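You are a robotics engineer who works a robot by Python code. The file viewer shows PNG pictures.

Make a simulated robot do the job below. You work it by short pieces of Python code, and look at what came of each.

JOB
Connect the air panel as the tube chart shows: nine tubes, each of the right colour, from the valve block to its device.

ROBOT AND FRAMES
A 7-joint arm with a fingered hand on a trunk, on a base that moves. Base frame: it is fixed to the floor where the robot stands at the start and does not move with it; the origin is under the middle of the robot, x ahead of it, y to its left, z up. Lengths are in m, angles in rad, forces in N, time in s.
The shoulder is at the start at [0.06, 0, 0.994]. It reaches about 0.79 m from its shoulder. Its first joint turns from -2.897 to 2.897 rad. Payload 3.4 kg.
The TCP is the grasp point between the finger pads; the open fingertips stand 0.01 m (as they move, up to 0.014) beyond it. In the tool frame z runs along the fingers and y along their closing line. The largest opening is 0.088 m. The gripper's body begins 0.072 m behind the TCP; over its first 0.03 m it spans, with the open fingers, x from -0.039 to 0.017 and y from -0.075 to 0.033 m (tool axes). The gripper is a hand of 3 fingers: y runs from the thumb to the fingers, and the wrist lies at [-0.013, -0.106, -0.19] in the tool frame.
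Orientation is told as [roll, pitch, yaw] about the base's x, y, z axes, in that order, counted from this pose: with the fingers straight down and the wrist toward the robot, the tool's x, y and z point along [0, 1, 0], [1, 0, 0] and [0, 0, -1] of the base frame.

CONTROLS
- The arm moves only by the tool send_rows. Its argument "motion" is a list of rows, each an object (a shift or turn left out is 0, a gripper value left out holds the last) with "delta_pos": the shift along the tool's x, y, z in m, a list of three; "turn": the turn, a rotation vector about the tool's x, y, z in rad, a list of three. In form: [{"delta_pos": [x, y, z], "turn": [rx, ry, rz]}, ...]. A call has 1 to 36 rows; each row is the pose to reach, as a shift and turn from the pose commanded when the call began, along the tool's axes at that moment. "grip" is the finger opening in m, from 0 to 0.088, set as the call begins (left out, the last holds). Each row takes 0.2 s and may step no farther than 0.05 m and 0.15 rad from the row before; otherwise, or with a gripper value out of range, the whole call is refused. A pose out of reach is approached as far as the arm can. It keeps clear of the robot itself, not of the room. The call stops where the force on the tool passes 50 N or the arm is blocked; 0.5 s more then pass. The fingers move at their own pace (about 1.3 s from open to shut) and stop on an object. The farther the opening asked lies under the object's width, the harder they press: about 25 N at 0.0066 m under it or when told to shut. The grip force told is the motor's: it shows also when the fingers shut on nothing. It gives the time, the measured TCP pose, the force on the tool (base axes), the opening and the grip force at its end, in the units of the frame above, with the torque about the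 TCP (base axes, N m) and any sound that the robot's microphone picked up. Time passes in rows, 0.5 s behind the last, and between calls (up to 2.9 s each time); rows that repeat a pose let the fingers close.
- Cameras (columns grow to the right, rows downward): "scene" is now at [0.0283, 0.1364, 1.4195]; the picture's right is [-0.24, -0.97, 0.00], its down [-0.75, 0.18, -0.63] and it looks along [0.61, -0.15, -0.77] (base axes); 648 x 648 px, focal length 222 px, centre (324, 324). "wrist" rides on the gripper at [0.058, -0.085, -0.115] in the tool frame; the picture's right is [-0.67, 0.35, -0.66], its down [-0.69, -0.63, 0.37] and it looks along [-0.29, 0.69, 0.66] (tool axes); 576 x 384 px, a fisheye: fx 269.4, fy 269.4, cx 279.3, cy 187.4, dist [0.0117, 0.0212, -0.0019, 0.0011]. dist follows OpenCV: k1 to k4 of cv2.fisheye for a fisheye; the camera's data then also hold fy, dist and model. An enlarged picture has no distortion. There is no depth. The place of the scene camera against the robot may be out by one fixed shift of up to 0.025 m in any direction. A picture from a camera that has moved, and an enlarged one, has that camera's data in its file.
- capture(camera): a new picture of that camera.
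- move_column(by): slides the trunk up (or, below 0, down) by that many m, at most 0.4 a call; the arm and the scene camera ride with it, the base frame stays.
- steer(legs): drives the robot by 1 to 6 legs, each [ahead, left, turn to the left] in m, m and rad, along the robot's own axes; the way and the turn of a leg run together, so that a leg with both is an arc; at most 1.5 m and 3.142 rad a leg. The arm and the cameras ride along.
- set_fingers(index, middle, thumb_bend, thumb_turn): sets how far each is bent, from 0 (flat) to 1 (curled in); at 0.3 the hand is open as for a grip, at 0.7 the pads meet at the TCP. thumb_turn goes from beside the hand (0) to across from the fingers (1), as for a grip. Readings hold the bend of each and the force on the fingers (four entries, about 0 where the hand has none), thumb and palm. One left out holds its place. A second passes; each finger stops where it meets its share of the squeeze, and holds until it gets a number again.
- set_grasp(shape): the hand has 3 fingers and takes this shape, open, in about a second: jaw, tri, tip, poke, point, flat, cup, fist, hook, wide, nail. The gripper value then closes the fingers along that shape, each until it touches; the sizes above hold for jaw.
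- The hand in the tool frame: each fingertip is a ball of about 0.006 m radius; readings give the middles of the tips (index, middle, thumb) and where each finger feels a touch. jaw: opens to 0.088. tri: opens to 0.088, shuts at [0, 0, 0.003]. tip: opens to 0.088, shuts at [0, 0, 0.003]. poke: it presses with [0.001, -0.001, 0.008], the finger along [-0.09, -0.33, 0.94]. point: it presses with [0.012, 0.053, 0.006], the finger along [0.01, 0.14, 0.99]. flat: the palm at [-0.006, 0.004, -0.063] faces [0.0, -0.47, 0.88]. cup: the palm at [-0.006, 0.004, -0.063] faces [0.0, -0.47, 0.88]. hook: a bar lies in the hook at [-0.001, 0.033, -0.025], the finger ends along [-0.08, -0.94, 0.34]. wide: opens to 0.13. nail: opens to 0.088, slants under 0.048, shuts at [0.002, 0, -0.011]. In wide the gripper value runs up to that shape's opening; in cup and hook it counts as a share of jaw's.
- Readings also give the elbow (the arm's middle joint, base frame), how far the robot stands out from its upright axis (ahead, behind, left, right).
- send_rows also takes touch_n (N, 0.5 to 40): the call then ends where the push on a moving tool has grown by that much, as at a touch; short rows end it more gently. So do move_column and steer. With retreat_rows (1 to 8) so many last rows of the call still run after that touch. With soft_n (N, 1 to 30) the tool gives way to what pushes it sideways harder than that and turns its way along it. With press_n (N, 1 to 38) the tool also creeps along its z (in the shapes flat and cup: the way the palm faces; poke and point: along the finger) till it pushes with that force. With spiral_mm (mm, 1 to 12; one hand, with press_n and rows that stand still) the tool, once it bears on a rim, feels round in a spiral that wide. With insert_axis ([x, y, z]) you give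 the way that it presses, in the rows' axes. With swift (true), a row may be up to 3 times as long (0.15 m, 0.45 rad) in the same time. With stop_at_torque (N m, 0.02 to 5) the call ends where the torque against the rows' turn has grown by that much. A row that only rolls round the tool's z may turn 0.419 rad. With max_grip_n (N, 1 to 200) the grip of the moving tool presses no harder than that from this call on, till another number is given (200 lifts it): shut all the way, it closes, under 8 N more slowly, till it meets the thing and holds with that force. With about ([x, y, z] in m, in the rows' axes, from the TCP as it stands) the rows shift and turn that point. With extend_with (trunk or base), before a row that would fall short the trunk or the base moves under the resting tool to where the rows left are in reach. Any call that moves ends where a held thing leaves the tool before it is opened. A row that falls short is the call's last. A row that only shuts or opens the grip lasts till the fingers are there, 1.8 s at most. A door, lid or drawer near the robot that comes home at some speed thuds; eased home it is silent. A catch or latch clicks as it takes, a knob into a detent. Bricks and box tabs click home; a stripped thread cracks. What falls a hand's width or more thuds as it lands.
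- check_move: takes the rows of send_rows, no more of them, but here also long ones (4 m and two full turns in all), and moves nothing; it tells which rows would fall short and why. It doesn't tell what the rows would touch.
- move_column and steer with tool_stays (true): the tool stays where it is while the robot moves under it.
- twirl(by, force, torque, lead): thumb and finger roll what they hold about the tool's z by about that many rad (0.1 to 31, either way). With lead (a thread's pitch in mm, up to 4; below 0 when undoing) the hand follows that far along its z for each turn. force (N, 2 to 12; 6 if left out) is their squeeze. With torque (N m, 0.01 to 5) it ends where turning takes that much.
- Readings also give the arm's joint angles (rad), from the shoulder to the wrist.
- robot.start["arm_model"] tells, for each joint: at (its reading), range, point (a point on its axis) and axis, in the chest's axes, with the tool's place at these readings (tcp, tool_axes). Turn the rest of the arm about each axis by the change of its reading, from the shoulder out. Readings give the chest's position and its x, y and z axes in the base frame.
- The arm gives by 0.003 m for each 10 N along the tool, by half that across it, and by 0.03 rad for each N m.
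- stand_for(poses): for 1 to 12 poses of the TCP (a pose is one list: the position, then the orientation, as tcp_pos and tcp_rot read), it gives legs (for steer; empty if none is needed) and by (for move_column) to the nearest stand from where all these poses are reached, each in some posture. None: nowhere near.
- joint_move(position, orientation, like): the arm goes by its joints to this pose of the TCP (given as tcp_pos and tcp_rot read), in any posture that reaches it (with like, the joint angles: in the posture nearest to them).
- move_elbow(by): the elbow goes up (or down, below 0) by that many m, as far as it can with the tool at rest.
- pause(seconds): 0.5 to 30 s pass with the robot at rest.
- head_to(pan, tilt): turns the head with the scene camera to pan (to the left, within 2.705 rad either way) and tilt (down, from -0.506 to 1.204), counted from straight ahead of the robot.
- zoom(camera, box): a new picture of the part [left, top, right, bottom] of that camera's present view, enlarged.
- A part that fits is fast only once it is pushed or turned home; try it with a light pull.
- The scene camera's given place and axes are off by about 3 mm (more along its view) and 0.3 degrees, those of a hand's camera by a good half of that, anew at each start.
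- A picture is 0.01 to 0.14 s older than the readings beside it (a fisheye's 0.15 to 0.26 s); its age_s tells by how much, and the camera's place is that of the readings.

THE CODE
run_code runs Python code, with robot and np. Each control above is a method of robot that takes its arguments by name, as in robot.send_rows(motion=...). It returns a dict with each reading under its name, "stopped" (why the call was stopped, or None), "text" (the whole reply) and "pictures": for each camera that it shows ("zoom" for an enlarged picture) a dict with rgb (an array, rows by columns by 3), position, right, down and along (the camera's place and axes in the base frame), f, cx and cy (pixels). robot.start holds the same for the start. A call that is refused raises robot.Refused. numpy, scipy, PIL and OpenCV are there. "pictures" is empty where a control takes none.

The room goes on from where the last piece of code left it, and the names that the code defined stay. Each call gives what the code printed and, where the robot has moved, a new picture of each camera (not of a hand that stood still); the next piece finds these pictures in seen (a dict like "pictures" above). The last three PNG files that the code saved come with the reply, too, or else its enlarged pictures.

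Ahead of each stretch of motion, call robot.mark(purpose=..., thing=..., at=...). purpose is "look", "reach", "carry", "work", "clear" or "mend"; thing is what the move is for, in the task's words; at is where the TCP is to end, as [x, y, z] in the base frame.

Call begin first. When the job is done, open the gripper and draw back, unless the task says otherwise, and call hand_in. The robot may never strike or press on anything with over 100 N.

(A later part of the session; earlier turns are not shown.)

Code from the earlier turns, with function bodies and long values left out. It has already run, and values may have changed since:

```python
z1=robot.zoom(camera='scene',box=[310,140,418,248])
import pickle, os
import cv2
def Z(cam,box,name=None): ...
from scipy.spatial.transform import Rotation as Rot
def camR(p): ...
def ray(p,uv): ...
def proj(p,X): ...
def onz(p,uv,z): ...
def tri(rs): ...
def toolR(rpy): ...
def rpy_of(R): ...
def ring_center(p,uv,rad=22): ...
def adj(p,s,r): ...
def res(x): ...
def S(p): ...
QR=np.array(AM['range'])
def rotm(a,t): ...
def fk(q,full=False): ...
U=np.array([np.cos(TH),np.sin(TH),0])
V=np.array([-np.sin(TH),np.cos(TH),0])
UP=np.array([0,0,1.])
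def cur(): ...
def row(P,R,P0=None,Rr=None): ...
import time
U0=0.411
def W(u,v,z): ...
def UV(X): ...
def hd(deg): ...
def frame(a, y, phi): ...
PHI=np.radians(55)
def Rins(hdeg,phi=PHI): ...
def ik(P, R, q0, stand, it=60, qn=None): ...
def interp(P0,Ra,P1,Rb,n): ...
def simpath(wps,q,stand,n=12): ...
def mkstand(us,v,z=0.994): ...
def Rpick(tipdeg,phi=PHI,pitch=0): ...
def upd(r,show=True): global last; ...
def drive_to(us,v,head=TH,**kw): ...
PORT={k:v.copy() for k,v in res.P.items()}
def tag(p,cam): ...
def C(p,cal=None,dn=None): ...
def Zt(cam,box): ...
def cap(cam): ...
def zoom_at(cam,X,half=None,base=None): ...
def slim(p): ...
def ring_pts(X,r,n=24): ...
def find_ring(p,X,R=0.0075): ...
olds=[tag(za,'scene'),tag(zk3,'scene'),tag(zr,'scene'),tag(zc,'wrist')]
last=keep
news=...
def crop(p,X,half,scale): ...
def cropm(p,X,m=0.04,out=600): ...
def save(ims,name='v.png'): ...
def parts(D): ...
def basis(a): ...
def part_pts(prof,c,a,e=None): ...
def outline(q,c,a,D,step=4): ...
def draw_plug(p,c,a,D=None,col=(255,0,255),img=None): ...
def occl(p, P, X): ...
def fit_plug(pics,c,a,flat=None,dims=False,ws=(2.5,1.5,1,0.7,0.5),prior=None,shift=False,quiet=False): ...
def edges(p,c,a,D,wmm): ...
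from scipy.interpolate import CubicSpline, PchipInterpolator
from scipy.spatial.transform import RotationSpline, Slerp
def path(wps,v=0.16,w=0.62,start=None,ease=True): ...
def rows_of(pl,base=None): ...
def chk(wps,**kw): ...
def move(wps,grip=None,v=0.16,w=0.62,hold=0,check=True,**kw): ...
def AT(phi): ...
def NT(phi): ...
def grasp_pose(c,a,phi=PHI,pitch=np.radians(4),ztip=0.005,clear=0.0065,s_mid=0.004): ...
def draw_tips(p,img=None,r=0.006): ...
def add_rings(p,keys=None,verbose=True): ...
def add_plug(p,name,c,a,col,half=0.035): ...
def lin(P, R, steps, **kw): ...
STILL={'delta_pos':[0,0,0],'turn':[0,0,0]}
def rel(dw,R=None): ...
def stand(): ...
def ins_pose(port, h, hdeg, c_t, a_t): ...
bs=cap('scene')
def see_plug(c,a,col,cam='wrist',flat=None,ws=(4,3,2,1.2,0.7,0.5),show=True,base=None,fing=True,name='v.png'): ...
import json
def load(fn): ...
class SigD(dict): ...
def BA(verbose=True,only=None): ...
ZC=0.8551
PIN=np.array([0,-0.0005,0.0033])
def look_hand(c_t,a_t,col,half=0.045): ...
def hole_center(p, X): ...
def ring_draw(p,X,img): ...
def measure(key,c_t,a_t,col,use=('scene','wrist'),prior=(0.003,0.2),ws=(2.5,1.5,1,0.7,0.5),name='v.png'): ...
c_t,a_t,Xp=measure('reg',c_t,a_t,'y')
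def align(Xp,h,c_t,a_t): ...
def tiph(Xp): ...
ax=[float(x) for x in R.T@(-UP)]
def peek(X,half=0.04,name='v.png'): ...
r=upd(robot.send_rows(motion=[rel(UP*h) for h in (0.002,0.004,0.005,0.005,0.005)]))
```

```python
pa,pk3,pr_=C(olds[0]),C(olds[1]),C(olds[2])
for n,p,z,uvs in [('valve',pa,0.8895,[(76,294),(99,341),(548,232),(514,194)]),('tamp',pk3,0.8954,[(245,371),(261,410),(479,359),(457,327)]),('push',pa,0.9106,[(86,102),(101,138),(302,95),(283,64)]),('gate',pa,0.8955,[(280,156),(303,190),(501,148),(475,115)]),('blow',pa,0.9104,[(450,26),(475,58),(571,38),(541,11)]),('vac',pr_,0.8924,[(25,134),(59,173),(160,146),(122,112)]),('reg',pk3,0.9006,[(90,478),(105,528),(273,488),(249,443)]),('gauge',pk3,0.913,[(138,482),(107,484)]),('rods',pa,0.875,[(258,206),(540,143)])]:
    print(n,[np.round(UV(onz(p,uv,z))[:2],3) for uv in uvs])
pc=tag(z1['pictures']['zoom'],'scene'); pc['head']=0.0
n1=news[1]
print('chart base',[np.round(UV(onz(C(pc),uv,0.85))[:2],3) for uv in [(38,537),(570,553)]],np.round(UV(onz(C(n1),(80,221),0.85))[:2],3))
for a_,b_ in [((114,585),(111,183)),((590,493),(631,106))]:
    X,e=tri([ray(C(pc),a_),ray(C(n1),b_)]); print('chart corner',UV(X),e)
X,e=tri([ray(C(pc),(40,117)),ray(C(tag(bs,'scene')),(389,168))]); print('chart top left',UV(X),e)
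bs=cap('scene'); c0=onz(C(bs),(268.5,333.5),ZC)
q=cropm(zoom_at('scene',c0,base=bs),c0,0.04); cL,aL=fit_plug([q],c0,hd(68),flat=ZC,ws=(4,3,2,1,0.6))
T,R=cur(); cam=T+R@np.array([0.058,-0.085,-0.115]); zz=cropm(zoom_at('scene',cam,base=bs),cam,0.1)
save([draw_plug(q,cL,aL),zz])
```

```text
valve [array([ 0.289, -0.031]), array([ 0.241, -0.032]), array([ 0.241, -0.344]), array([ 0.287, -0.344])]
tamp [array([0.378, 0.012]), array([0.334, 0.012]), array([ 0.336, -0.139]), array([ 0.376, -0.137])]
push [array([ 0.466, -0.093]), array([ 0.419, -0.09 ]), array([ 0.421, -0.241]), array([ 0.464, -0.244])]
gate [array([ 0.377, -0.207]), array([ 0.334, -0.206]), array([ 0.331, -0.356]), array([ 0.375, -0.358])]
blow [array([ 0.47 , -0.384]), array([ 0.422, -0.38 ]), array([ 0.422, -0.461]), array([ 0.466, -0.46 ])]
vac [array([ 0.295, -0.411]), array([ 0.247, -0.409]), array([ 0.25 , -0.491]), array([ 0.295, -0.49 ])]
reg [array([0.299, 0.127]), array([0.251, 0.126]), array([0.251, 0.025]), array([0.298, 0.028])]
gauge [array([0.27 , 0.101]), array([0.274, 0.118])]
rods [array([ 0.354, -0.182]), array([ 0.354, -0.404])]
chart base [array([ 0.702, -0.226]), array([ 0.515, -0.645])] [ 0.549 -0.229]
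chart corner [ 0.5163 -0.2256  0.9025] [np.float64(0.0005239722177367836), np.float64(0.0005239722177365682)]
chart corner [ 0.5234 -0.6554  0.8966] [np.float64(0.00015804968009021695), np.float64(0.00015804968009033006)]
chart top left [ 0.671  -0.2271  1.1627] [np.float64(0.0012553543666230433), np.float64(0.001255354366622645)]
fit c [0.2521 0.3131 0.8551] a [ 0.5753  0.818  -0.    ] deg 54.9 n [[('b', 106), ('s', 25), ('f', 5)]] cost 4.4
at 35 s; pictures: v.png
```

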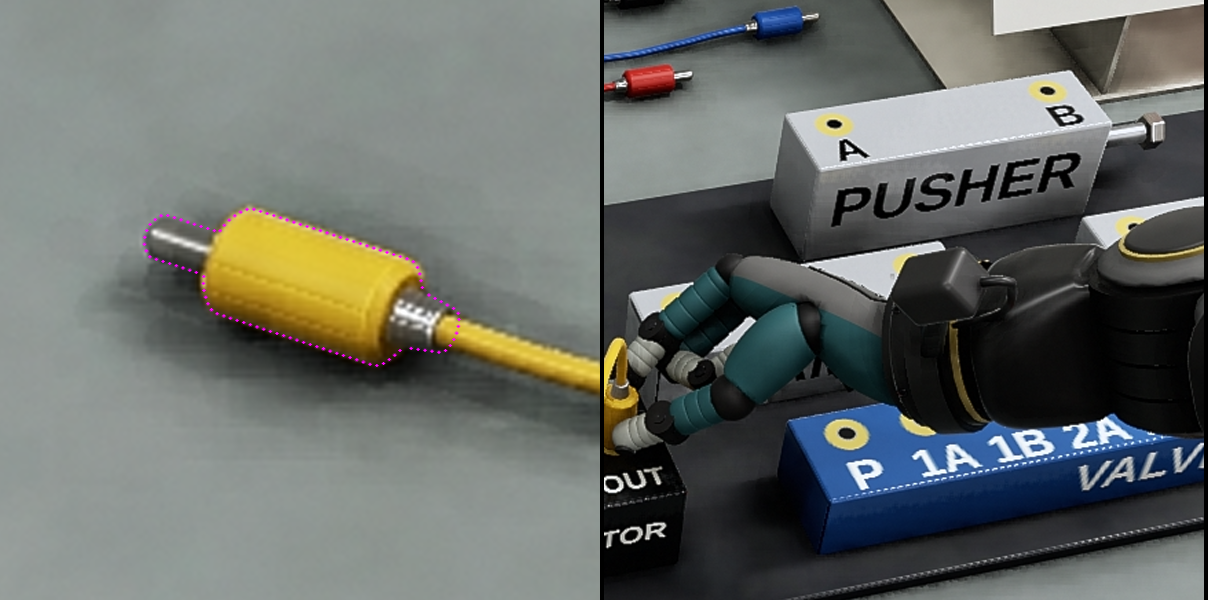

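```python
BOX={'valve':(0.241,0.289,-0.344,-0.031,0.8895),'tamp':(0.334,0.378,-0.139,0.012,0.8954),'push':(0.419,0.466,-0.244,-0.09,0.9106),'gate':(0.331,0.377,-0.358,-0.206,0.8955),'blow':(0.422,0.47,-0.461,-0.38,0.9104),'vac':(0.247,0.295,-0.491,-0.409,0.8924),'regul':(0.251,0.299,0.025,0.127,0.9006),'gauge':(0.252,0.29,0.082,0.12,0.916),'rodT':(0.345,0.365,-0.185,-0.139,0.884),'rodG':(0.345,0.365,-0.407,-0.358,0.884),'rodP':(0.432,0.452,-0.29,-0.244,0.894),'plate':(0.22,0.49,-0.535,0.16,0.855),'table':(0,0.69,-2,2,0.8485),'cbase':(0.51,0.70,-0.65,-0.226,0.853)}
DONE={'reg'}
MUV=np.array([U,V,UP])
def uvs(X): return X@MUV.T-[U0,0,0]
def env_dist(Y,skip=()):
    d={}
    for k,(u0,u1,v0,v1,z) in BOX.items():
        z0=0.818; q=np.maximum(np.array([u0,v0,z0])-Y,Y-np.array([u1,v1,z])); d[k]=np.linalg.norm(np.maximum(q,0),axis=1)+np.minimum(q.max(1),0)
    d['wall']=0.70-Y[:,0]
    e=np.array([0.153,0.263]);L=np.linalg.norm(e);e/=L; s=np.clip((Y[:,0]-0.518)*e[0]+(Y[:,2]-0.90)*e[1],0,L)
    d['chart']=np.sqrt((Y[:,0]-0.518-s*e[0])**2+(Y[:,2]-0.90-s*e[1])**2+np.maximum(np.maximum(-0.656-Y[:,1],Y[:,1]+0.226),0)**2)
    for k in DONE:
        if k in skip: continue
        p=UV(PORT[k]); rr=np.hypot(Y[:,0]-p[0],Y[:,1]-p[1]); 
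        d['plug'+k]=np.minimum(np.hypot(np.maximum(rr-0.0075,0),np.maximum(Y[:,2]-p[2]-0.026,0)),np.hypot(np.maximum(rr-0.004,0),np.maximum(Y[:,2]-p[2]-0.036,0)))
    return d
def seg(a,b,r0,r1,n,name): return [(name,np.array(a)+(np.array(b)-np.array(a))*t,r0+(r1-r0)*t) for t in np.linspace(0,1,n)]
HAND=seg([0,0.018,-0.012],[0.003,0.036,-0.035],0.008,0.009,3,'index')+seg([0.003,0.036,-0.035],[0.005,0.036,-0.065],0.009,0.012,3,'index')+seg([0,-0.02,-0.012],[-0.002,-0.03,-0.045],0.009,0.012,4,'thumb')+seg([-0.003,-0.03,-0.055],[-0.005,-0.028,-0.08],0.016,0.016,3,'thumb')+seg([-0.007,0.0,-0.04],[-0.012,0.02,-0.035],0.008,0.009,3,'mid')+seg([-0.012,0.02,-0.035],[-0.014,0.03,-0.06],0.009,0.011,3,'mid')+seg([-0.01,0.012,-0.08],[-0.013,-0.04,-0.105],0.026,0.029,4,'palm')+seg([-0.013,-0.055,-0.122],[-0.013,-0.106,-0.19],0.036,0.045,4,'wrist')+[('cam',np.array([0.062,-0.094,-0.124]),0.023),('cam',np.array([0.035,-0.08,-0.125]),0.015),('cam',np.array([0.055,-0.11,-0.145]),0.012)]
HN=[h[0] for h in HAND];HP=np.array([h[1] for h in HAND]);HR=np.array([h[2] for h in HAND])
def clear(P,R,q=None,sd=None,skip=(),top=3):
    X=P+HP@R.T; rr=HR; nm=list(HN)
    if q is not None:
        Rb=rotm(UP,sd[2]); pts=fk(q,True)[2]@Rb.T+np.array([sd[0],sd[1],sd[3]])
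        ex=seg(pts[3],pts[5],0.06,0.045,7,'forearm')+seg(pts[1],pts[3],0.065,0.06,5,'upper')
        X=np.r_[X,[e[1] for e in ex]]; rr=np.r_[rr,[e[2] for e in ex]]; nm+=[e[0] for e in ex]
    d=env_dist(uvs(X),skip); out={}
    for k,v in d.items():
        v=v-rr
        for i in np.argsort(v)[:6]:
            if nm[i] in('index','thumb') and k=='table': continue
            key=nm[i]+'-'+k; out[key]=min(out.get(key,9),v[i])
    return sorted(out.items(),key=lambda t:t[1])[:top]
def sim(wps,q=None,sd=None,start=None,skip=(),v=0.16,w=0.62,verbose=True):
    q=np.array(last['joint angles']) if q is None else q; sd=sd or stand(); best={}; em=0; mm=9
    pl=path(wps,v,w,start=start); prev=start or cur(); qs=[]
    for P,R in pl:
        for a,b in interp(prev[0],prev[1],P,R,2): q,e=ik(a,b,q,sd)
        prev=(P,R); em=max(em,e); mm=min(mm,np.minimum(q-QR[:,0],QR[:,1]-q).min()); qs.append(q)
        for k,d in clear(P,R,q,sd,skip): best[k]=min(best.get(k,9),d)
    dq=np.abs(np.diff(np.array(qs),axis=0)).max() if len(qs)>1 else 0
    if verbose: print('sim rows',len(pl),'err %.4f margin %.2f maxdq %.2f'%(em,mm,dq),'q',np.round(q,2),[(k,round(d*1000)) for k,d in sorted(best.items(),key=lambda t:t[1])[:5]])
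    sim.res=(em,mm,dq,min(best.values()))
    return q
def pinch(c,a,phi=PHI,z=0.8565):
    deg=np.degrees(np.arctan2(a@V,a@U)); R=Rpick(deg,phi); P=c-R@PIN; P[2]=z-(R@PIN)[2]; return P,R
T,R=cur(); Pg,Rg=pinch(cL,aL); print(clear(Pg,Rg))
back=T-R[:,2]*0.035+UP*0.012
sl=Slerp([0,1],Rot.from_matrix([R,Rg])); print(Rot.from_matrix(Rg@R.T).as_rotvec()@MUV.T)
wps=[(back,R),(W(0.26,0.04,1.03),sl(0.3).as_matrix()),(W(0.26,0.25,1.0),sl(0.8).as_matrix()),(Pg+UP*0.03,Rg)]
sim(wps,skip=()); chk(wps)
```

```text
[('cam-gauge', np.float64(0.016120760067174937)), ('cam-regul', np.float64(0.016600269957449718)), ('cam-plate', np.float64(0.04721631618422386))]
[-0.5627 -1.9236  1.8805]
sim rows 27 err 0.0000 margin 0.66 maxdq 0.09 q [ 0.67  1.22  1.38  1.45 -0.34  1.17 -2.26] [('index-plugreg', 5), ('thumb-plugreg', 12), ('index-regul', 18), ('cam-gauge', 32), ('cam-regul', 40)]
27 rows: every row is in reach
at 35 s; pictures: scene, wrist
```

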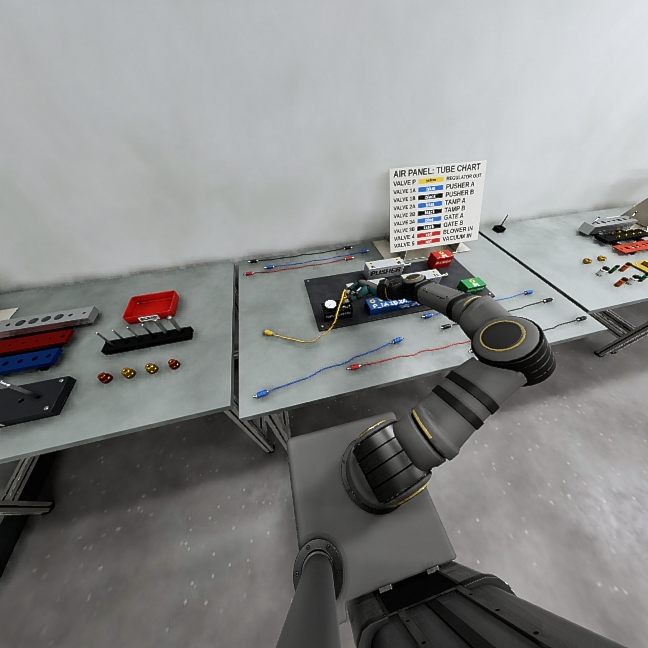

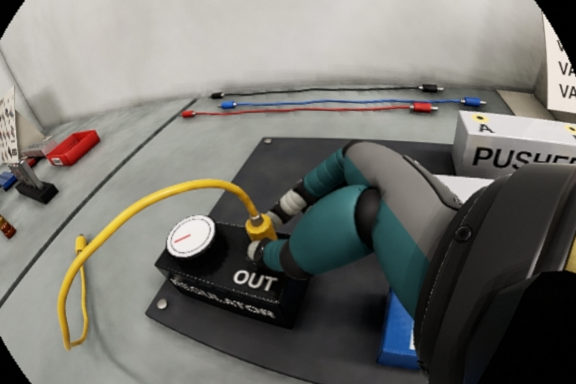

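```python
def release(wps,grip=0.028,unload=-0.003,hold=2,**kw):
    T,R=cur(); robot.mark(purpose='clear',thing=THING,at=[float(x) for x in T-R[:,2]*0.03])
    r=upd(robot.send_rows(motion=[rel(UP*unload),rel(UP*unload),rel(UP*(unload+0.002)-R[:,2]*0.004),rel(UP*(unload+0.005)-R[:,2]*0.014),rel(UP*(unload+0.009)-R[:,2]*0.026),rel(UP*(unload+0.014)-R[:,2]*0.036)],grip=grip,max_grip_n=10))
    return r
THING='yellow tube'
r=release(None)
T,R=cur(); sl=Slerp([0,1],Rot.from_matrix([R,Rg]))
wps=[(W(0.27,0.03,1.04),sl(0.25).as_matrix()),(W(0.27,0.26,1.02),sl(0.75).as_matrix()),(Pg+UP*0.03,Rg)]
sim(wps)
robot.mark(purpose='reach',thing=THING,at=list(Pg))
r=move(wps,hold=2,w=0.7)
c1,a1,q=see_plug(cL,aL,'y',flat=ZC,fing=False)
```

```text
t 36.6 stop: None | uvz [0.2813 0.0156 0.9492] rot [0.984 0.043 0.111] F [0.5, -0.1, -0.1] T [-0.01, 0.0, 0.01] w 0.0279 gf 0.1
   q [ 1.34  0.9   1.05  1.55  0.42  0.89 -0.46] elb [-0.11 -0.08  1.14] {"joints allow a turn about the tool's z of": [1.92, -1.396]}
sim rows 25 err 0.0001 margin 0.68 maxdq 0.10 q [ 0.67  1.21  1.37  1.45 -0.33  1.17 -2.27] [('cam-gauge', 32), ('index-plugreg', 38), ('cam-regul', 40), ('thumb-plugreg', 42), ('index-regul', 54)]
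23 rows: every row is in reach
t 41.7 stop: None | uvz [0.2508 0.3133 0.8919] rot [-0.612 -0.003  2.633] F [-0.2, 0.4, 0.1] T [0.0, -0.01, -0.01] w 0.028 gf 0.0
   q [ 0.67  1.2   1.37  1.44 -0.32  1.18 -2.26] elb [ 0.02 -0.01  1.09] {'mean force': [0.0, -0.15, -0.18], "joints allow a turn about the tool's z of": [6.283, -1.571]}
   err mm [0.  1.5 2.7] rad 0.0050
fit c [0.2485 0.312  0.8551] a [ 0.5699  0.8217 -0.    ] deg 55.3 n [[('b', 100), ('s', 9), ('f', 2)]] cost 1.7
at 42 s; pictures: scene, wrist, v.png
```

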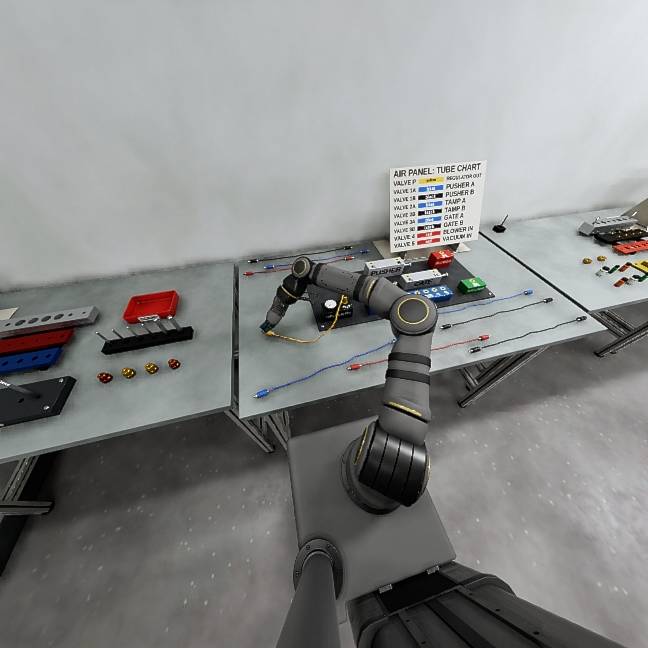

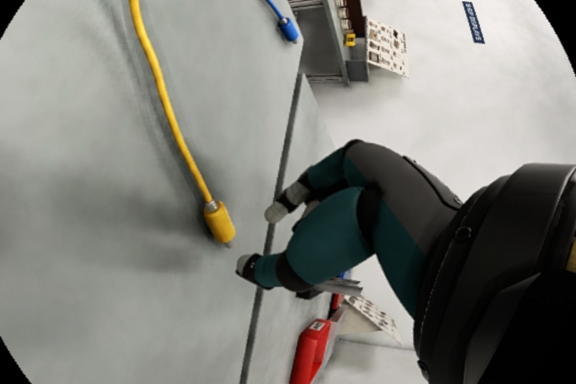

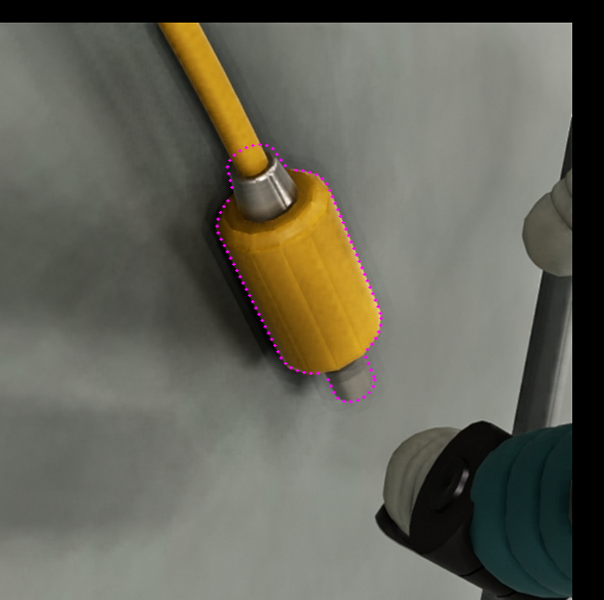

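```python
def pick(c,a,phi=PHI,z=0.8562,pitch=0,lift=True):
    deg=np.degrees(np.arctan2(a@V,a@U)); Rg=Rpick(deg,phi,pitch); Pg=c-Rg@PIN; Pg[2]=z-(Rg@PIN)[2]
    h0=cur()[0][2]-Pg[2]
    r=lin(Pg,Rg,[UP*h for h in (h0*0.75,h0*0.45,h0*0.22,0.003,0.001,0)]); fz=r['contact_force'][2]; print(r['finger forces'])
    ff=r['finger forces'][0]+r['finger forces'][4]
    dz=float(np.clip((ff-3.0)*0.0005,-0.0012,0.002))
    r=upd(robot.send_rows(motion=[rel(UP*dz)]*4,grip=0.0,max_grip_n=10)); print(r['finger forces'],r['fingertips'])
    if lift:
        robot.mark(purpose='carry',thing=THING,at=[float(x) for x in DEST])
        r=upd(robot.send_rows(motion=[rel(UP*h) for h in (0.004,0.011,0.020,0.028,0.032)])); print(r['finger forces'],r['fingertips'])
    return r
def inhand(col,c0=(0.001,0.001,0.004),a0=None,name='v.png'):
    bw=cap('wrist'); p=zoom_at('wrist',cur()[0],48,bw); p['fing']=True; p['col']=col
    T,R=cur(); c1,a1=fit_plug([p],T+R@np.array(c0),R@(AT(PHI) if a0 is None else a0),prior=(0.003,0.2),quiet=True); ct,at=R.T@(c1-T),R.T@a1
    print('in hand',ct,at,'n %.4f s %.4f phi %.1f'%(ct@NT(PHI),ct@AT(PHI),np.degrees(np.arctan2(-at[0],at[2]))))
    save([draw_tips(p,draw_plug(p,c1,a1))],name); return ct,at
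DEST=PORT['P']+UP*0.015
r=pick(c1,a1)
c_t,a_t=inhand('y')
```

```text
t 43.0 stop: None | uvz [0.2496 0.311  0.8589] rot [-0.613 -0.001  2.643] F [0.1, -0.5, 3.6] T [0.01, -0.02, -0.02] w 0.028 gf 0.0
   q [ 0.67  1.25  1.33  1.47 -0.35  1.13 -2.31] elb [ 0.03 -0.01  1.07] {'touch': [[0.0025, 0.0221, 0.0097], None, [0.0025, -0.024, 0.0091]], "joints allow a turn about the tool's z of": [6.283, -1.571]}
[1.7, 0.0, 0.0, 0.0, 1.8, 0.0]
t 44.4 stop: None | uvz [0.2476 0.3109 0.8602] rot [-0.617 -0.005  2.645] F [-1.4, 0.6, 5.0] T [0.07, 0.08, 0.0] w 0.0063 gf 9.4
   q [ 0.68  1.25  1.34  1.48 -0.34  1.13 -2.31] elb [ 0.03 -0.01  1.07] {'mean force': [-1.3, 0.4, 5.06], 'touch': [[0.0014, 0.0109, 0.007], None, [0.0, -0.0057, 0.0028]], "joints allow a turn about the tool's z of": [6.283, -1.571]}
[13.6, 0.1, 0.0, 0.0, 8.2, 0.0] [[-0.0002, 0.0125, 0.0044], [-0.007, -0.0028, -0.0415], [0.0007, -0.0103, 0.0027]]
t 45.8 stop: None | uvz [0.2493 0.3103 0.8904] rot [-0.613 -0.001  2.643] F [0.0, -0.3, -0.2] T [-0.02, -0.01, -0.04] w 0.0051 gf 4.3
   q [ 0.68  1.2   1.37  1.46 -0.32  1.18 -2.28] elb [ 0.03 -0.01  1.09] {'touch': [[-0.0005, 0.0083, 0.0039], None, [-0.0004, -0.0071, 0.0026]], "joints allow a turn about the tool's z of": [6.283, -1.571]}
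[5.2, 0.0, 0.1, 0.0, 5.2, 0.1] [[-0.0002, 0.0125, 0.0044], [-0.0076, -0.0021, -0.0477], [-0.0021, -0.0107, 0.0035]]
in hand [0.0013 0.0006 0.0034] [-0.7931  0.0588  0.6063] n 0.0035 s 0.0009 phi 52.6
at 46 s; pictures: scene, wrist, v.png
```

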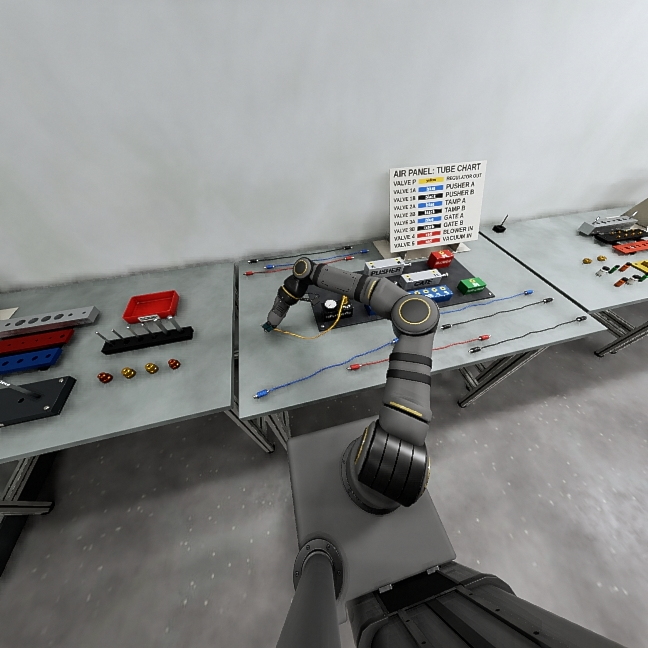

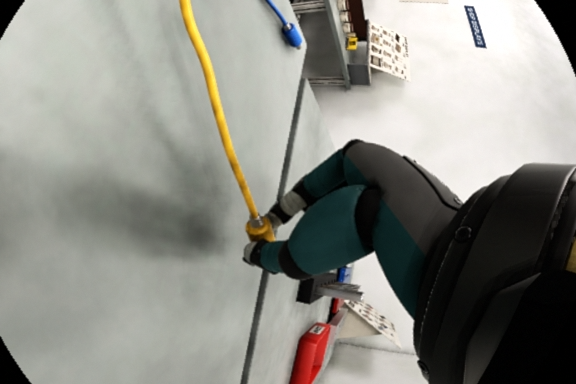

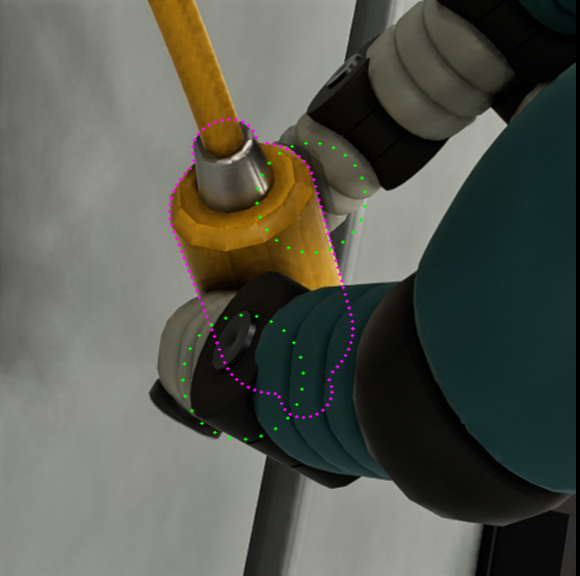

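```python
CT0=np.array([0.0015,0.0022,0.0036]); AT0=np.array([-0.83,0.035,0.556]); AT0/=np.linalg.norm(AT0)
T,R=cur(); Ph,Rh=ins_pose(PORT['P'],0.020,90,CT0,AT0)
sl=Slerp([0,1],Rot.from_matrix([R,Rh]))
wps=[(W(0.225,0.25,0.96),sl(0.12).as_matrix()),(W(0.185,0.10,1.0),sl(0.5).as_matrix()),(W(0.22,-0.04,0.985),sl(0.85).as_matrix()),(Ph,Rh)]
sim(wps,w=0.65)
r=move(wps,hold=2,w=0.65,v=0.14)
c_t,a_t,Xp=measure('P',CT0,AT0,'y')
```

```text
sim rows 25 err 0.0001 margin 0.70 maxdq 0.10 q [ 1.33  1.    0.95  1.32  0.38  1.07 -0.51] [('cam-gauge', 32), ('cam-regul', 42), ('index-valve', 44), ('thumb-valve', 44), ('mid-valve', 46)]
25 rows: every row is in reach
t 51.4 stop: None | uvz [ 0.2727 -0.0554  0.9353] rot [0.979 0.038 0.116] F [0.2, -0.6, 0.2] T [0.0, 0.01, 0.01] w 0.0054 gf 4.0
   q [ 1.31  1.    0.93  1.31  0.39  1.09 -0.52] elb [-0.1  -0.1   1.12] {'mean force': [-0.12, -0.31, -0.34], 'touch': [[0.0004, 0.008, 0.0037], None, [0.0005, -0.0073, 0.0027]], "joints allow a turn about the tool's z of": [1.745, -1.047]}
   err mm [-0.5 -0.1  0.3] rad 0.0082
scene ring offset uv mm [ 0.6 -0.5] score 12.4
wrist ring offset uv mm [-1.5  1.6] score 16.8
fit c [ 0.2737 -0.0511  0.9314] a [-0.0611  0.0745 -0.9953] deg 129.3 n [[('b', 69), ('s', 4), ('f', 7)], [('b', 28), ('f', 8)]] cost 7.2  [[-0.0001  0.0001 -0.0001]
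 [ 0.     -0.      0.    ]]
c_t [-0.0008  0.0011  0.0057] a_t [-0.7855 -0.0227  0.6184] phi 51.8 tip-port mm [-1.7  0.7 17.3] tilt deg [-3.5  4.3]
at 51 s; pictures: scene, wrist, v.png
```

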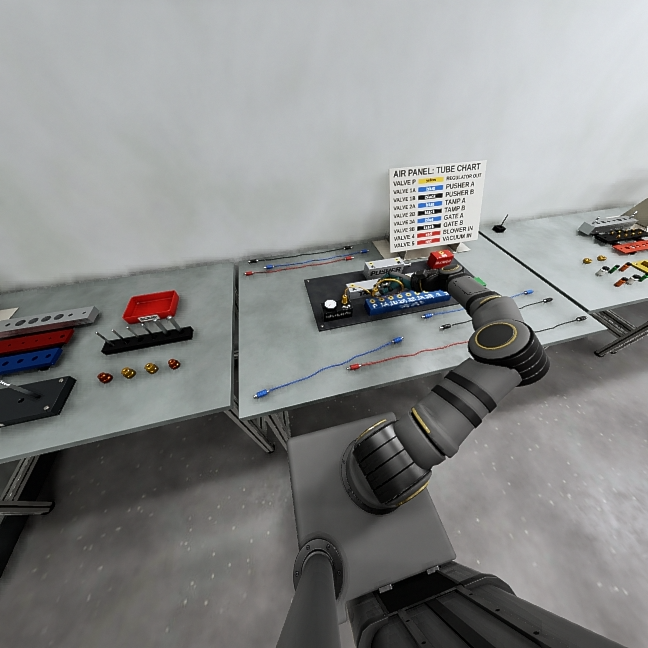

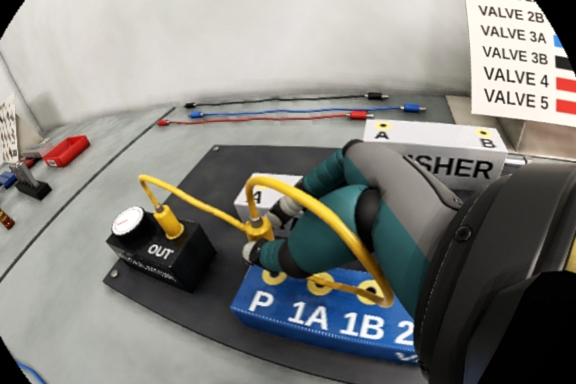

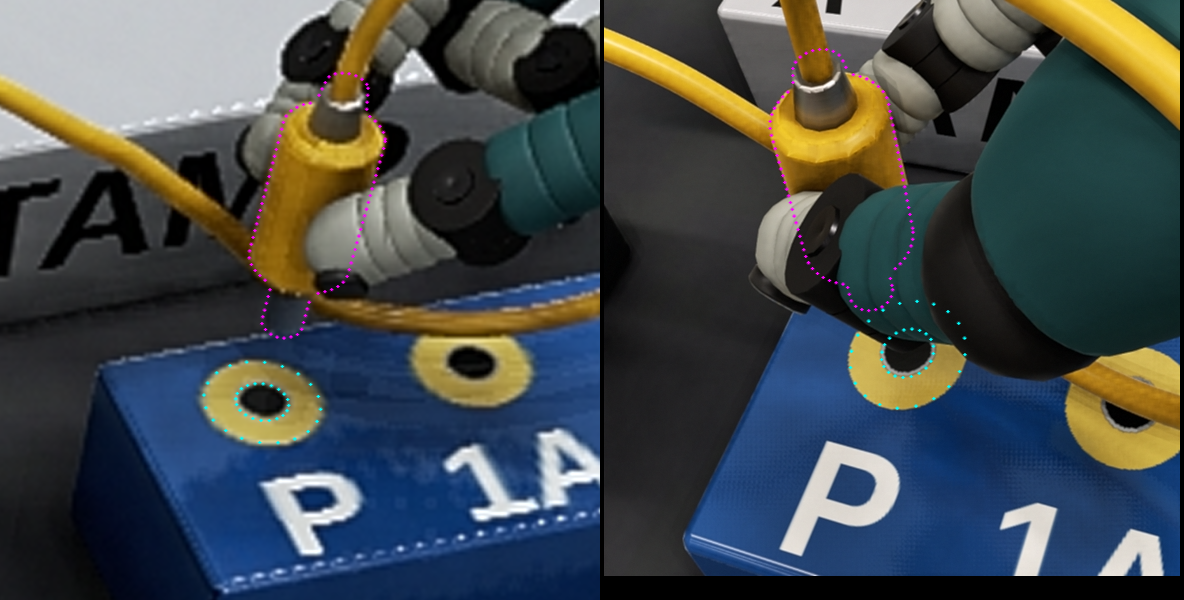

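```python
import shutil, importlib.util
print(shutil.which('gcc'),shutil.which('cc'),importlib.util.find_spec('numba'),os.cpu_count())
bs=cap('scene'); bw=cap('wrist'); P_now=(bs,bw)
zs=zoom_at('scene',W(0.27,-0.04,0.93),base=bs); zw2=Zt('wrist',[110,110,430,384])
save([zs,zw2])
```

```text
None None None 2
at 51 s; pictures: v.png
```

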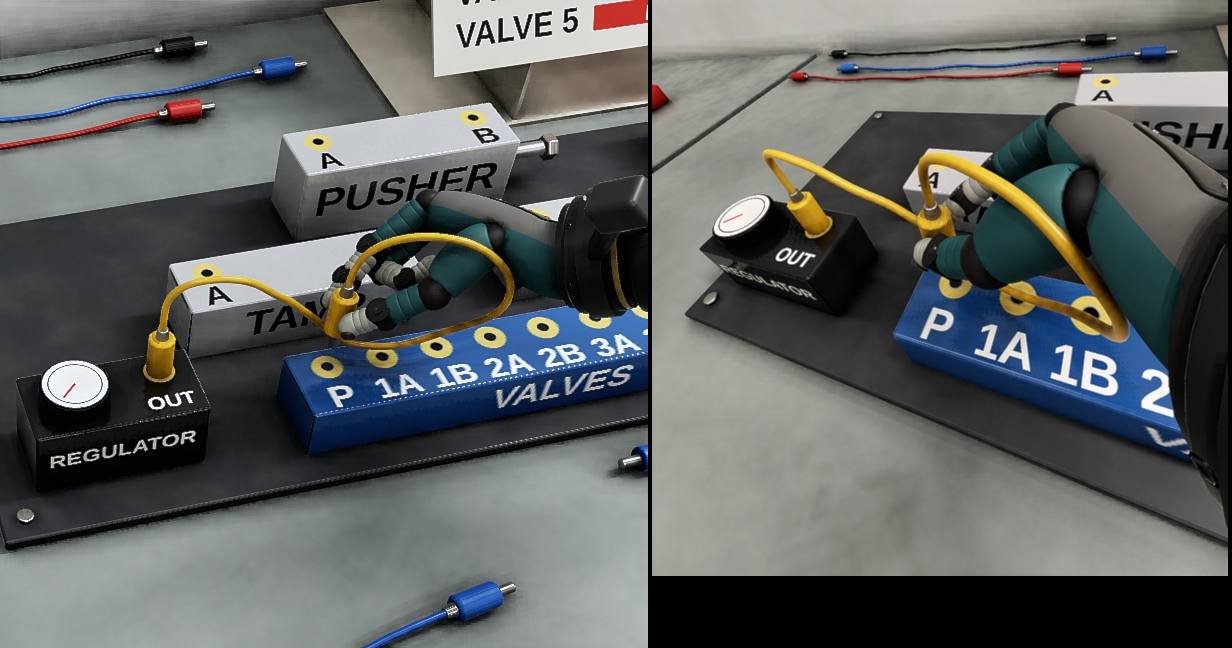

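```python
NN=38; LS=0.013; SN=np.array([0.020,0.007,-0.006,-0.019])
def xr(a,b): return np.stack([a[...,1]*b[...,2]-a[...,2]*b[...,1],a[...,2]*b[...,0]-a[...,0]*b[...,2],a[...,0]*b[...,1]-a[...,1]*b[...,0]],-1)
def resample(pts,n=NN,L=None):
    pts=np.array(pts,float); d=np.r_[0,np.cumsum(np.linalg.norm(np.diff(pts,axis=0),axis=1))]
    f=CubicSpline(d,pts); P=f(np.linspace(0,d[-1],500)); d=np.r_[0,np.cumsum(np.linalg.norm(np.diff(P,axis=0),axis=1))]
    return np.c_[[np.interp(np.linspace(0,d[-1],n),d,P[:,k]) for k in range(3)]].T
def lying(cA,dA,cB,dB):
    h=lambda d:np.array([np.cos(np.radians(d)),np.sin(np.radians(d)),0]); cA=np.r_[cA[:2],0.8555];cB=np.r_[cB[:2],0.8555]
    return resample([cA+0.02*h(dA),cA,cA-0.03*h(dA),(cA+cB)/2+[0.004,0,-0.004],cB-0.03*h(dB),cB,cB+0.02*h(dB)])
BX=np.array([[b[0],b[2],0.8,b[1],b[3],b[4]] for k,b in BOX.items() if k!='table']); BX[[k for k in BOX if k!='table'].index('plate'),5]=0.854
FING=np.array([[0,0.012,0.003],[0,-0.012,0.003]]); HP2=np.r_[FING,HP]; HR2=np.r_[[0.007,0.007],HR]
class Rod:
    def __init__(s,x,B=1,Lg=0.06,gj=0.7,mp=5,mu=0.4,ty=1.5,Th=0):
        s.x=np.tile(np.array(x,float),(B,1,1)) if np.ndim(x)==2 else np.array(x); s.v=np.zeros_like(s.x); s.B=B=len(s.x); o=np.ones(B)
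        s.Th=Th*o; s.EI=9.81*(Lg*o)**3; s.GJ=gj*o*s.EI; s.mu=mu*o; s.ty=ty*o
        s.m=np.full((B,NN),LS); s.m[:,:4]*=(mp*o)[:,None]; s.m[:,-4:]*=(mp*o)[:,None]
        s.k=np.ones((B,NN-2))*(s.EI/LS)[:,None]; s.k[:,:2]*=6; s.k[:,-2:]*=6
        s.r=np.full(NN,0.002); s.r[[1,2,-2,-3]]=0.0073; s.r[[0,3,-1,-4]]=0.003; s.fixed=set(); s.posts=[]
    def copy(s,B=None,i=None):
        import copy; n=copy.deepcopy(s)
        if i is not None:
            for k in('x','v','Th','EI','GJ','mu','ty','m','k'): setattr(n,k,np.repeat(getattr(s,k)[i:i+1],B,0))
            n.B=B
        return n
    def run(s,poses,end=None,ct=CT0,at=AT0,dtp=0.2,hand=True):
        # poses: list over time of (P[B,3],R[B,3,3]) in base frame; end 0/1: which plug is held
        dt=2.5e-4; ns=int(dtp/dt); B=s.B; ks=500*9.81*0.4/LS*0.5; x=s.x;v=s.v; m=s.m[...,None]
        idx={0:[0,1,2,3],1:[NN-1,NN-2,NN-3,NN-4]}; free=[e for e in(0,1) if e!=end and e not in s.fixed]
        mob=np.ones((NN,1))
        for e in s.fixed|({end}-{None}): mob[idx[e]]=0
        hm=np.ones(NN); 
        if end is not None: hm[idx[end]]=0; hm[4 if end==0 else NN-5]=0
        for e in s.fixed: hm[idx[e]]=0
        PS=[(np.broadcast_to(uvs(np.array(P)),(B,3)),np.broadcast_to(MUV@R,(B,3,3))) for P,R in poses]
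        posts=np.array(s.posts).reshape(-1,3)
        for (P0,Ra),(P1,Rb) in zip(PS[:-1],PS[1:]):
            rv=Rot.from_matrix(Rb@Ra.transpose(0,2,1)).as_rotvec()
            for j in range(ns):
                if j%8==0:
                    t_=(j+4)/ns; P=P0+(P1-P0)*t_; R=Rot.from_rotvec(rv*t_).as_matrix()@Ra
                    if end is not None:
                        a=R@at; tgt=(P+R@ct)[:,None]+SN[None,:,None]*a[:,None]; vh=(tgt-x[:,idx[end]])/(8*dt); spin=(rv*a).sum(1)/dtp
                    # contact planes, refreshed every 8 steps
                    q=np.maximum(BX[:,:3]-x[:,:,None],x[:,:,None]-BX[:,3:]); qp=np.maximum(q,0); dn=np.sqrt((qp**2).sum(-1)); d=dn+np.minimum(q.max(-1),0); ib=d.argmin(-1)
                    tk=lambda A:np.take_along_axis(A,ib[...,None,None],2)[:,:,0]
                    qq=tk(q); dd=np.take_along_axis(d,ib[...,None],2)[...,0]; sg=np.sign(x-(BX[ib,:3]+BX[ib,3:])/2)
                    nn=np.where(dd[...,None]>1e-6,np.maximum(qq,0),qq==qq.max(-1,keepdims=True))*sg; nn/=np.linalg.norm(nn,axis=-1,keepdims=True)+1e-12
                    dz=np.where(x[...,0]>0,x[...,2]-0.848,1); w_=dz<dd; dd=np.where(w_,dz,dd); nn=np.where(w_[...,None],[0,0,1.],nn)
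                    planes=[(nn,dd-s.r-(nn*x).sum(-1))]
                    D=[];Nn=[]
                    if hand:
                        e_=x[:,:,None]-(P[:,None]+HP2@R.transpose(0,2,1))[:,None]; l=np.sqrt((e_**2).sum(-1)); D.append(l-HR2); Nn.append(e_/l[...,None])
                    if len(posts):
                        e_=x[:,:,None]-posts; e_[...,2]=np.maximum(e_[...,2]-0.024,0); l=np.sqrt((e_**2).sum(-1))+1e-9; D.append(l-0.007); Nn.append(e_/l[...,None])
                    if D:
                        D=np.concatenate(D,2);Nn=np.concatenate(Nn,2); ib=D.argmin(-1); nn=tk(Nn); dd=np.where(hm>0,D.min(-1),1); planes.append((nn,np.maximum(dd-s.r,-0.003)-(nn*x).sum(-1)))
                e=x[:,1:]-x[:,:-1]; l=np.sqrt((e*e).sum(-1))[...,None]; t=e/l
                c=(t[:,1:]*t[:,:-1]).sum(-1)[...,None]; kb=xr(t[:,:-1],t[:,1:])/(1+c); kk=s.k[...,None]*(1+(1-c)/3)
                tw=(s.GJ*s.Th/0.404)[:,None,None]*kb
                g=np.zeros_like(t); g[:,1:]=tw-kk*t[:,:-1]; g[:,:-1]+=tw-kk*t[:,1:]
                g=(g-t*(g*t).sum(-1)[...,None])/l+t*(ks*(l-LS))
                F=np.zeros_like(x); F[:,:-1]=g; F[:,1:]-=g
                dv=v[:,1:]-v[:,:-1]; F[:,:-1]+=dv*3; F[:,1:]-=dv*3
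                v+=dt*F/m; v[...,2]-=dt*9.81; v*=1-dt*6
                for nn,off in planes:
                    gap=(nn*x).sum(-1)+off; vn=(v*nn).sum(-1); J=np.maximum(np.where(gap>0,-gap/dt,-gap*60)-vn,0)
                    vt=v-vn[...,None]*nn; sp=np.sqrt((vt*vt).sum(-1))+1e-9
                    v+=J[...,None]*nn-vt*np.minimum(s.mu[:,None]*J/sp,1)[...,None]
                v*=mob
                if end is not None: v[:,idx[end]]=vh; s.Th=s.Th+spin*dt
                x+=v*dt
                e=x[:,1:]-x[:,:-1]; d_=e/np.sqrt((e*e).sum(-1))[...,None]-t
                s.Th=s.Th+(kb*(d_[:,1:]+d_[:,:-1])).sum((1,2))
                for e in free:
                    ty=np.where(x[:,idx[e][1],2]>0.93,0,s.ty); s.Th=s.Th-np.sign(s.Th)*np.maximum(np.abs(s.Th)-ty,0)*dt*10
        return s
def rodw(x): return (x+[U0,0,0])@MUV
COLS=[(255,0,255),(0,255,255),(0,255,0),(255,128,0),(255,255,255),(255,0,0),(128,128,255),(0,128,128)]
def draw_rod(p,xs,img=None):
    img=p['rgb'].copy() if img is None else img
    for i,x in enumerate(xs): cv2.polylines(img,[(proj(C(p),rodw(x))*16).astype(np.int32)],False,COLS[i%8],1,cv2.LINE_AA,4)
    return img
# replay of the yellow tube
R1=Rpick(-100.8); T1=W(0.149,-0.152,0.8555)-R1@CT0; Ph1,Rh1=ins_pose(PORT['reg'],0.022,90,CT0,AT0); sl=Slerp([0,1],Rot.from_matrix([R1,Rh1]))
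seq1=[(T1,R1)]*3+path([(T1+UP*0.032,R1)],start=(T1,R1))+path([(W(0.195,-0.07,0.955),sl(0.45).as_matrix()),(Ph1,Rh1)],v=0.13,w=0.55,start=(T1+UP*0.032,R1))+path([(Ph1-UP*0.034,Rh1)],v=0.05,start=(Ph1,Rh1))+[(Ph1-UP*0.034,Rh1)]*3
t0=time.time()
rod=Rod(lying((0.149,-0.152),-101,(0.242,0.274),82),B=6,Lg=np.array([0.04,0.05,0.06,0.07,0.05,0.06]),mp=np.array([4,4,4,4,2,2]),mu=np.array([.4,.4,.4,.4,.2,.2])).run(seq1,end=0)
print(time.time()-t0,np.degrees(rod.Th),rod.x[:,-2])
fs=sorted(os.listdir('pics'))
def findpic(kind,pos,k=-1):
    c=[f[:-5] for f in fs if f.endswith(kind+'.json') and np.linalg.norm(np.array(json.load(open('pics/'+f))['position'])-pos)<0.004]; return c
Tq,Rq=Ph1-UP*0.034,Rh1; cands=findpic('wrist',Tq+Rq@[0.058,-0.085,-0.115]); print(cands)
pwr=load(cands[0]); psr=load(cands[0].replace('wrist','scene')); psr['cam']='scene'
psr=crop(psr,W(0.24,0.15,0.88),70,4.5)
save([draw_rod(psr,rod.x),cv2.resize(draw_rod(pwr,rod.x)[:,:384],(630,630))])
```

```text
7.340334892272949 [84.0663 85.6765 85.9437 85.939  85.9411 85.9458] [[0.2433 0.2798 0.8553]
 [0.2434 0.2803 0.8553]
 [0.2443 0.2821 0.8555]
 [0.2441 0.2899 0.8559]
 [0.2444 0.286  0.8562]
 [0.2583 0.3352 0.8564]]
['144_wrist', '147_wrist', '150_wrist', '153_wrist']
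Traceback (most recent call last):
  File "code54", line 94, in <module>
    pwr=load(cands[0]); psr=load(cands[0].replace('wrist','scene')); psr['cam']='scene'
                            ~~~~^^^^^^^^^^^^^^^^^^^^^^^^^^^^^^^^^^^
  File "code30", line 4, in load
    j=json.load(open('pics/'+fn+'.json')); p={k:(np.array(v) if isinstance(v,list) else v) for k,v in j.items()}; p['rgb']=np.array(Image.open('pics/'+fn+'.png').convert('RGB')); p['cam']='wrist'; p['head']=0.108; return p
                ~~~~^^^^^^^^^^^^^^^^^^^^
FileNotFoundError: [Errno 2] No such file or directory: 'pics/144_scene.json'
at 51 s; pictures: none, as the robot has not moved
```

```python
sc=[f[:-4] for f in fs if f.endswith('scene.png') and 140<=int(f[:3])<=147]; print(sc)
pwr=load('144_wrist'); psr=load(sc[1]); psr['cam']='scene'
psr=crop(psr,W(0.24,0.15,0.88),70,4.5)
pwc=crop(pwr,W(0.26,0.12,0.92),150,2.1)
save([draw_rod(psr,rod.x),draw_rod(pwc,rod.x)])
```

```text
['141_scene', '143_scene', '147_scene']
at 51 s; pictures: v.png
```

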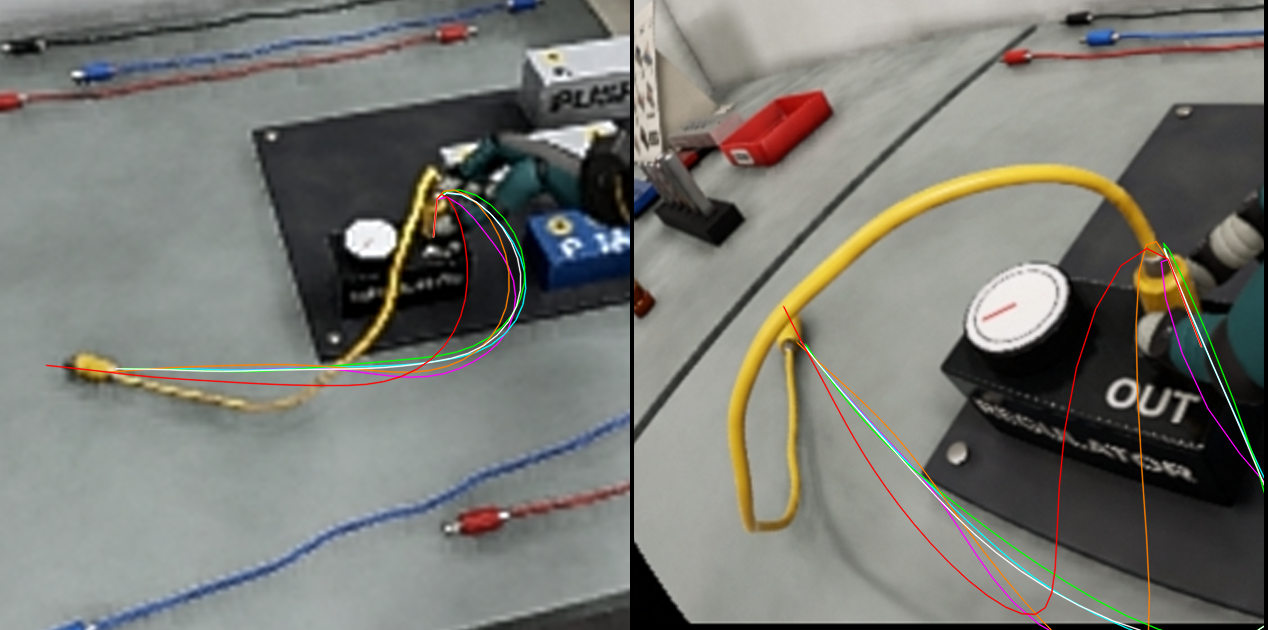

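```python
rod=Rod(lying((0.149,-0.152),-101,(0.242,0.274),82),B=6,Lg=np.array([0.08,0.10,0.12,0.08,0.10,0.12]),mp=np.array([4,4,4,8,8,8]),mu=np.array([.3,.3,.3,.4,.4,.4])).run(seq1,end=0)
print(np.degrees(rod.Th),rod.x[:,-2],rod.x[:,:,2].max(1))
save([draw_rod(psr,rod.x),draw_rod(pwc,rod.x)])
```

```text
[81.3603 76.8307 -2.1677 85.9349 85.8777 85.918 ] [[0.2574 0.3276 0.856 ]
 [0.2639 0.3738 0.8565]
 [0.2544 0.4149 0.8553]
 [0.244  0.2906 0.8553]
 [0.2574 0.3052 0.8561]
 [0.2625 0.3283 0.8553]] [0.9617 0.9721 0.9829 0.9626 0.9716 0.9856]
at 51 s; pictures: v.png
```

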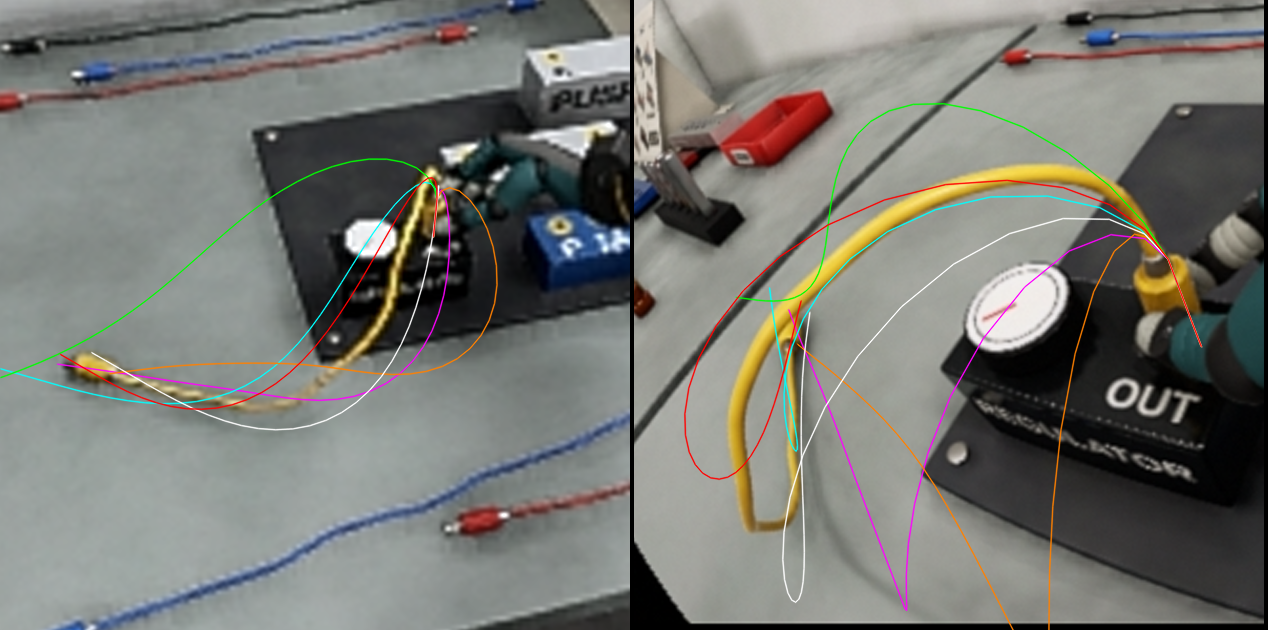

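```python
rod=Rod(lying((0.149,-0.152),-101,(0.242,0.274),82),B=6,Lg=np.array([0.11,0.11,0.11,0.115,0.115,0.115]),mp=9,mu=0.4,gj=np.array([0.4,0.7,1.0,0.4,0.7,1.0]),ty=np.array([1.5,1.5,1.5,0.5,0.5,0.5])).run(seq1,end=0)
print(np.degrees(rod.Th),rod.x[:,-2]); rod1=rod.copy()
rod.fixed={0}; rod.posts=[UV(PORT['reg'])]
def grab(rod,end,c,a):
    # slide the model's plug to the measured one
    idx=[0,1,2,3] if end==0 else [NN-1,NN-2,NN-3,NN-4]
    d=(UV(c)+0.007*(MUV@a))-rod.x[:,idx[1]]; w=np.linspace(1,0,NN)**2; w=w if end==0 else w[::-1]; w=np.clip(w*1.15,0,1); w[:4 if end==1 else 0]=0; w[NN-(4 if end==0 else 0):]=0
    rod.x+=d[:,None]*w[None,:,None]
R2=Rpick(55.3); c2w=W(0.2485,0.312,0.8555); T2=c2w-R2@CT0; grab(rod,1,c2w,R2@AT0)
Ph2,Rh2=ins_pose(PORT['P'],0.020,90,CT0,AT0); sl=Slerp([0,1],Rot.from_matrix([R2,Rh2]))
seq2=[(T2,R2)]*3+path([(T2+UP*0.032,R2)],start=(T2,R2))+path([(W(0.225,0.25,0.96),sl(0.12).as_matrix()),(W(0.185,0.10,1.0),sl(0.5).as_matrix()),(W(0.22,-0.04,0.985),sl(0.85).as_matrix()),(Ph2,Rh2)],w=0.65,v=0.14,start=(T2+UP*0.032,R2))+[(Ph2,Rh2)]*4
rod.run(seq2,end=1); print(np.degrees(rod.Th))
save([draw_rod(zs,rod.x),draw_rod(zw2,rod.x)])
```

```text
[85.2571 85.0714 84.9697 28.3005 28.3675 28.434 ] [[0.2617 0.3173 0.8558]
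 [0.2626 0.3193 0.8557]
 [0.2634 0.3212 0.8559]
 [0.2618 0.3211 0.8553]
 [0.2622 0.3227 0.8553]
 [0.2626 0.3242 0.8553]]
[-196.9887 -172.5951 -143.6772 -248.7118 -218.2313 -167.1064]
at 51 s; pictures: v.png
```

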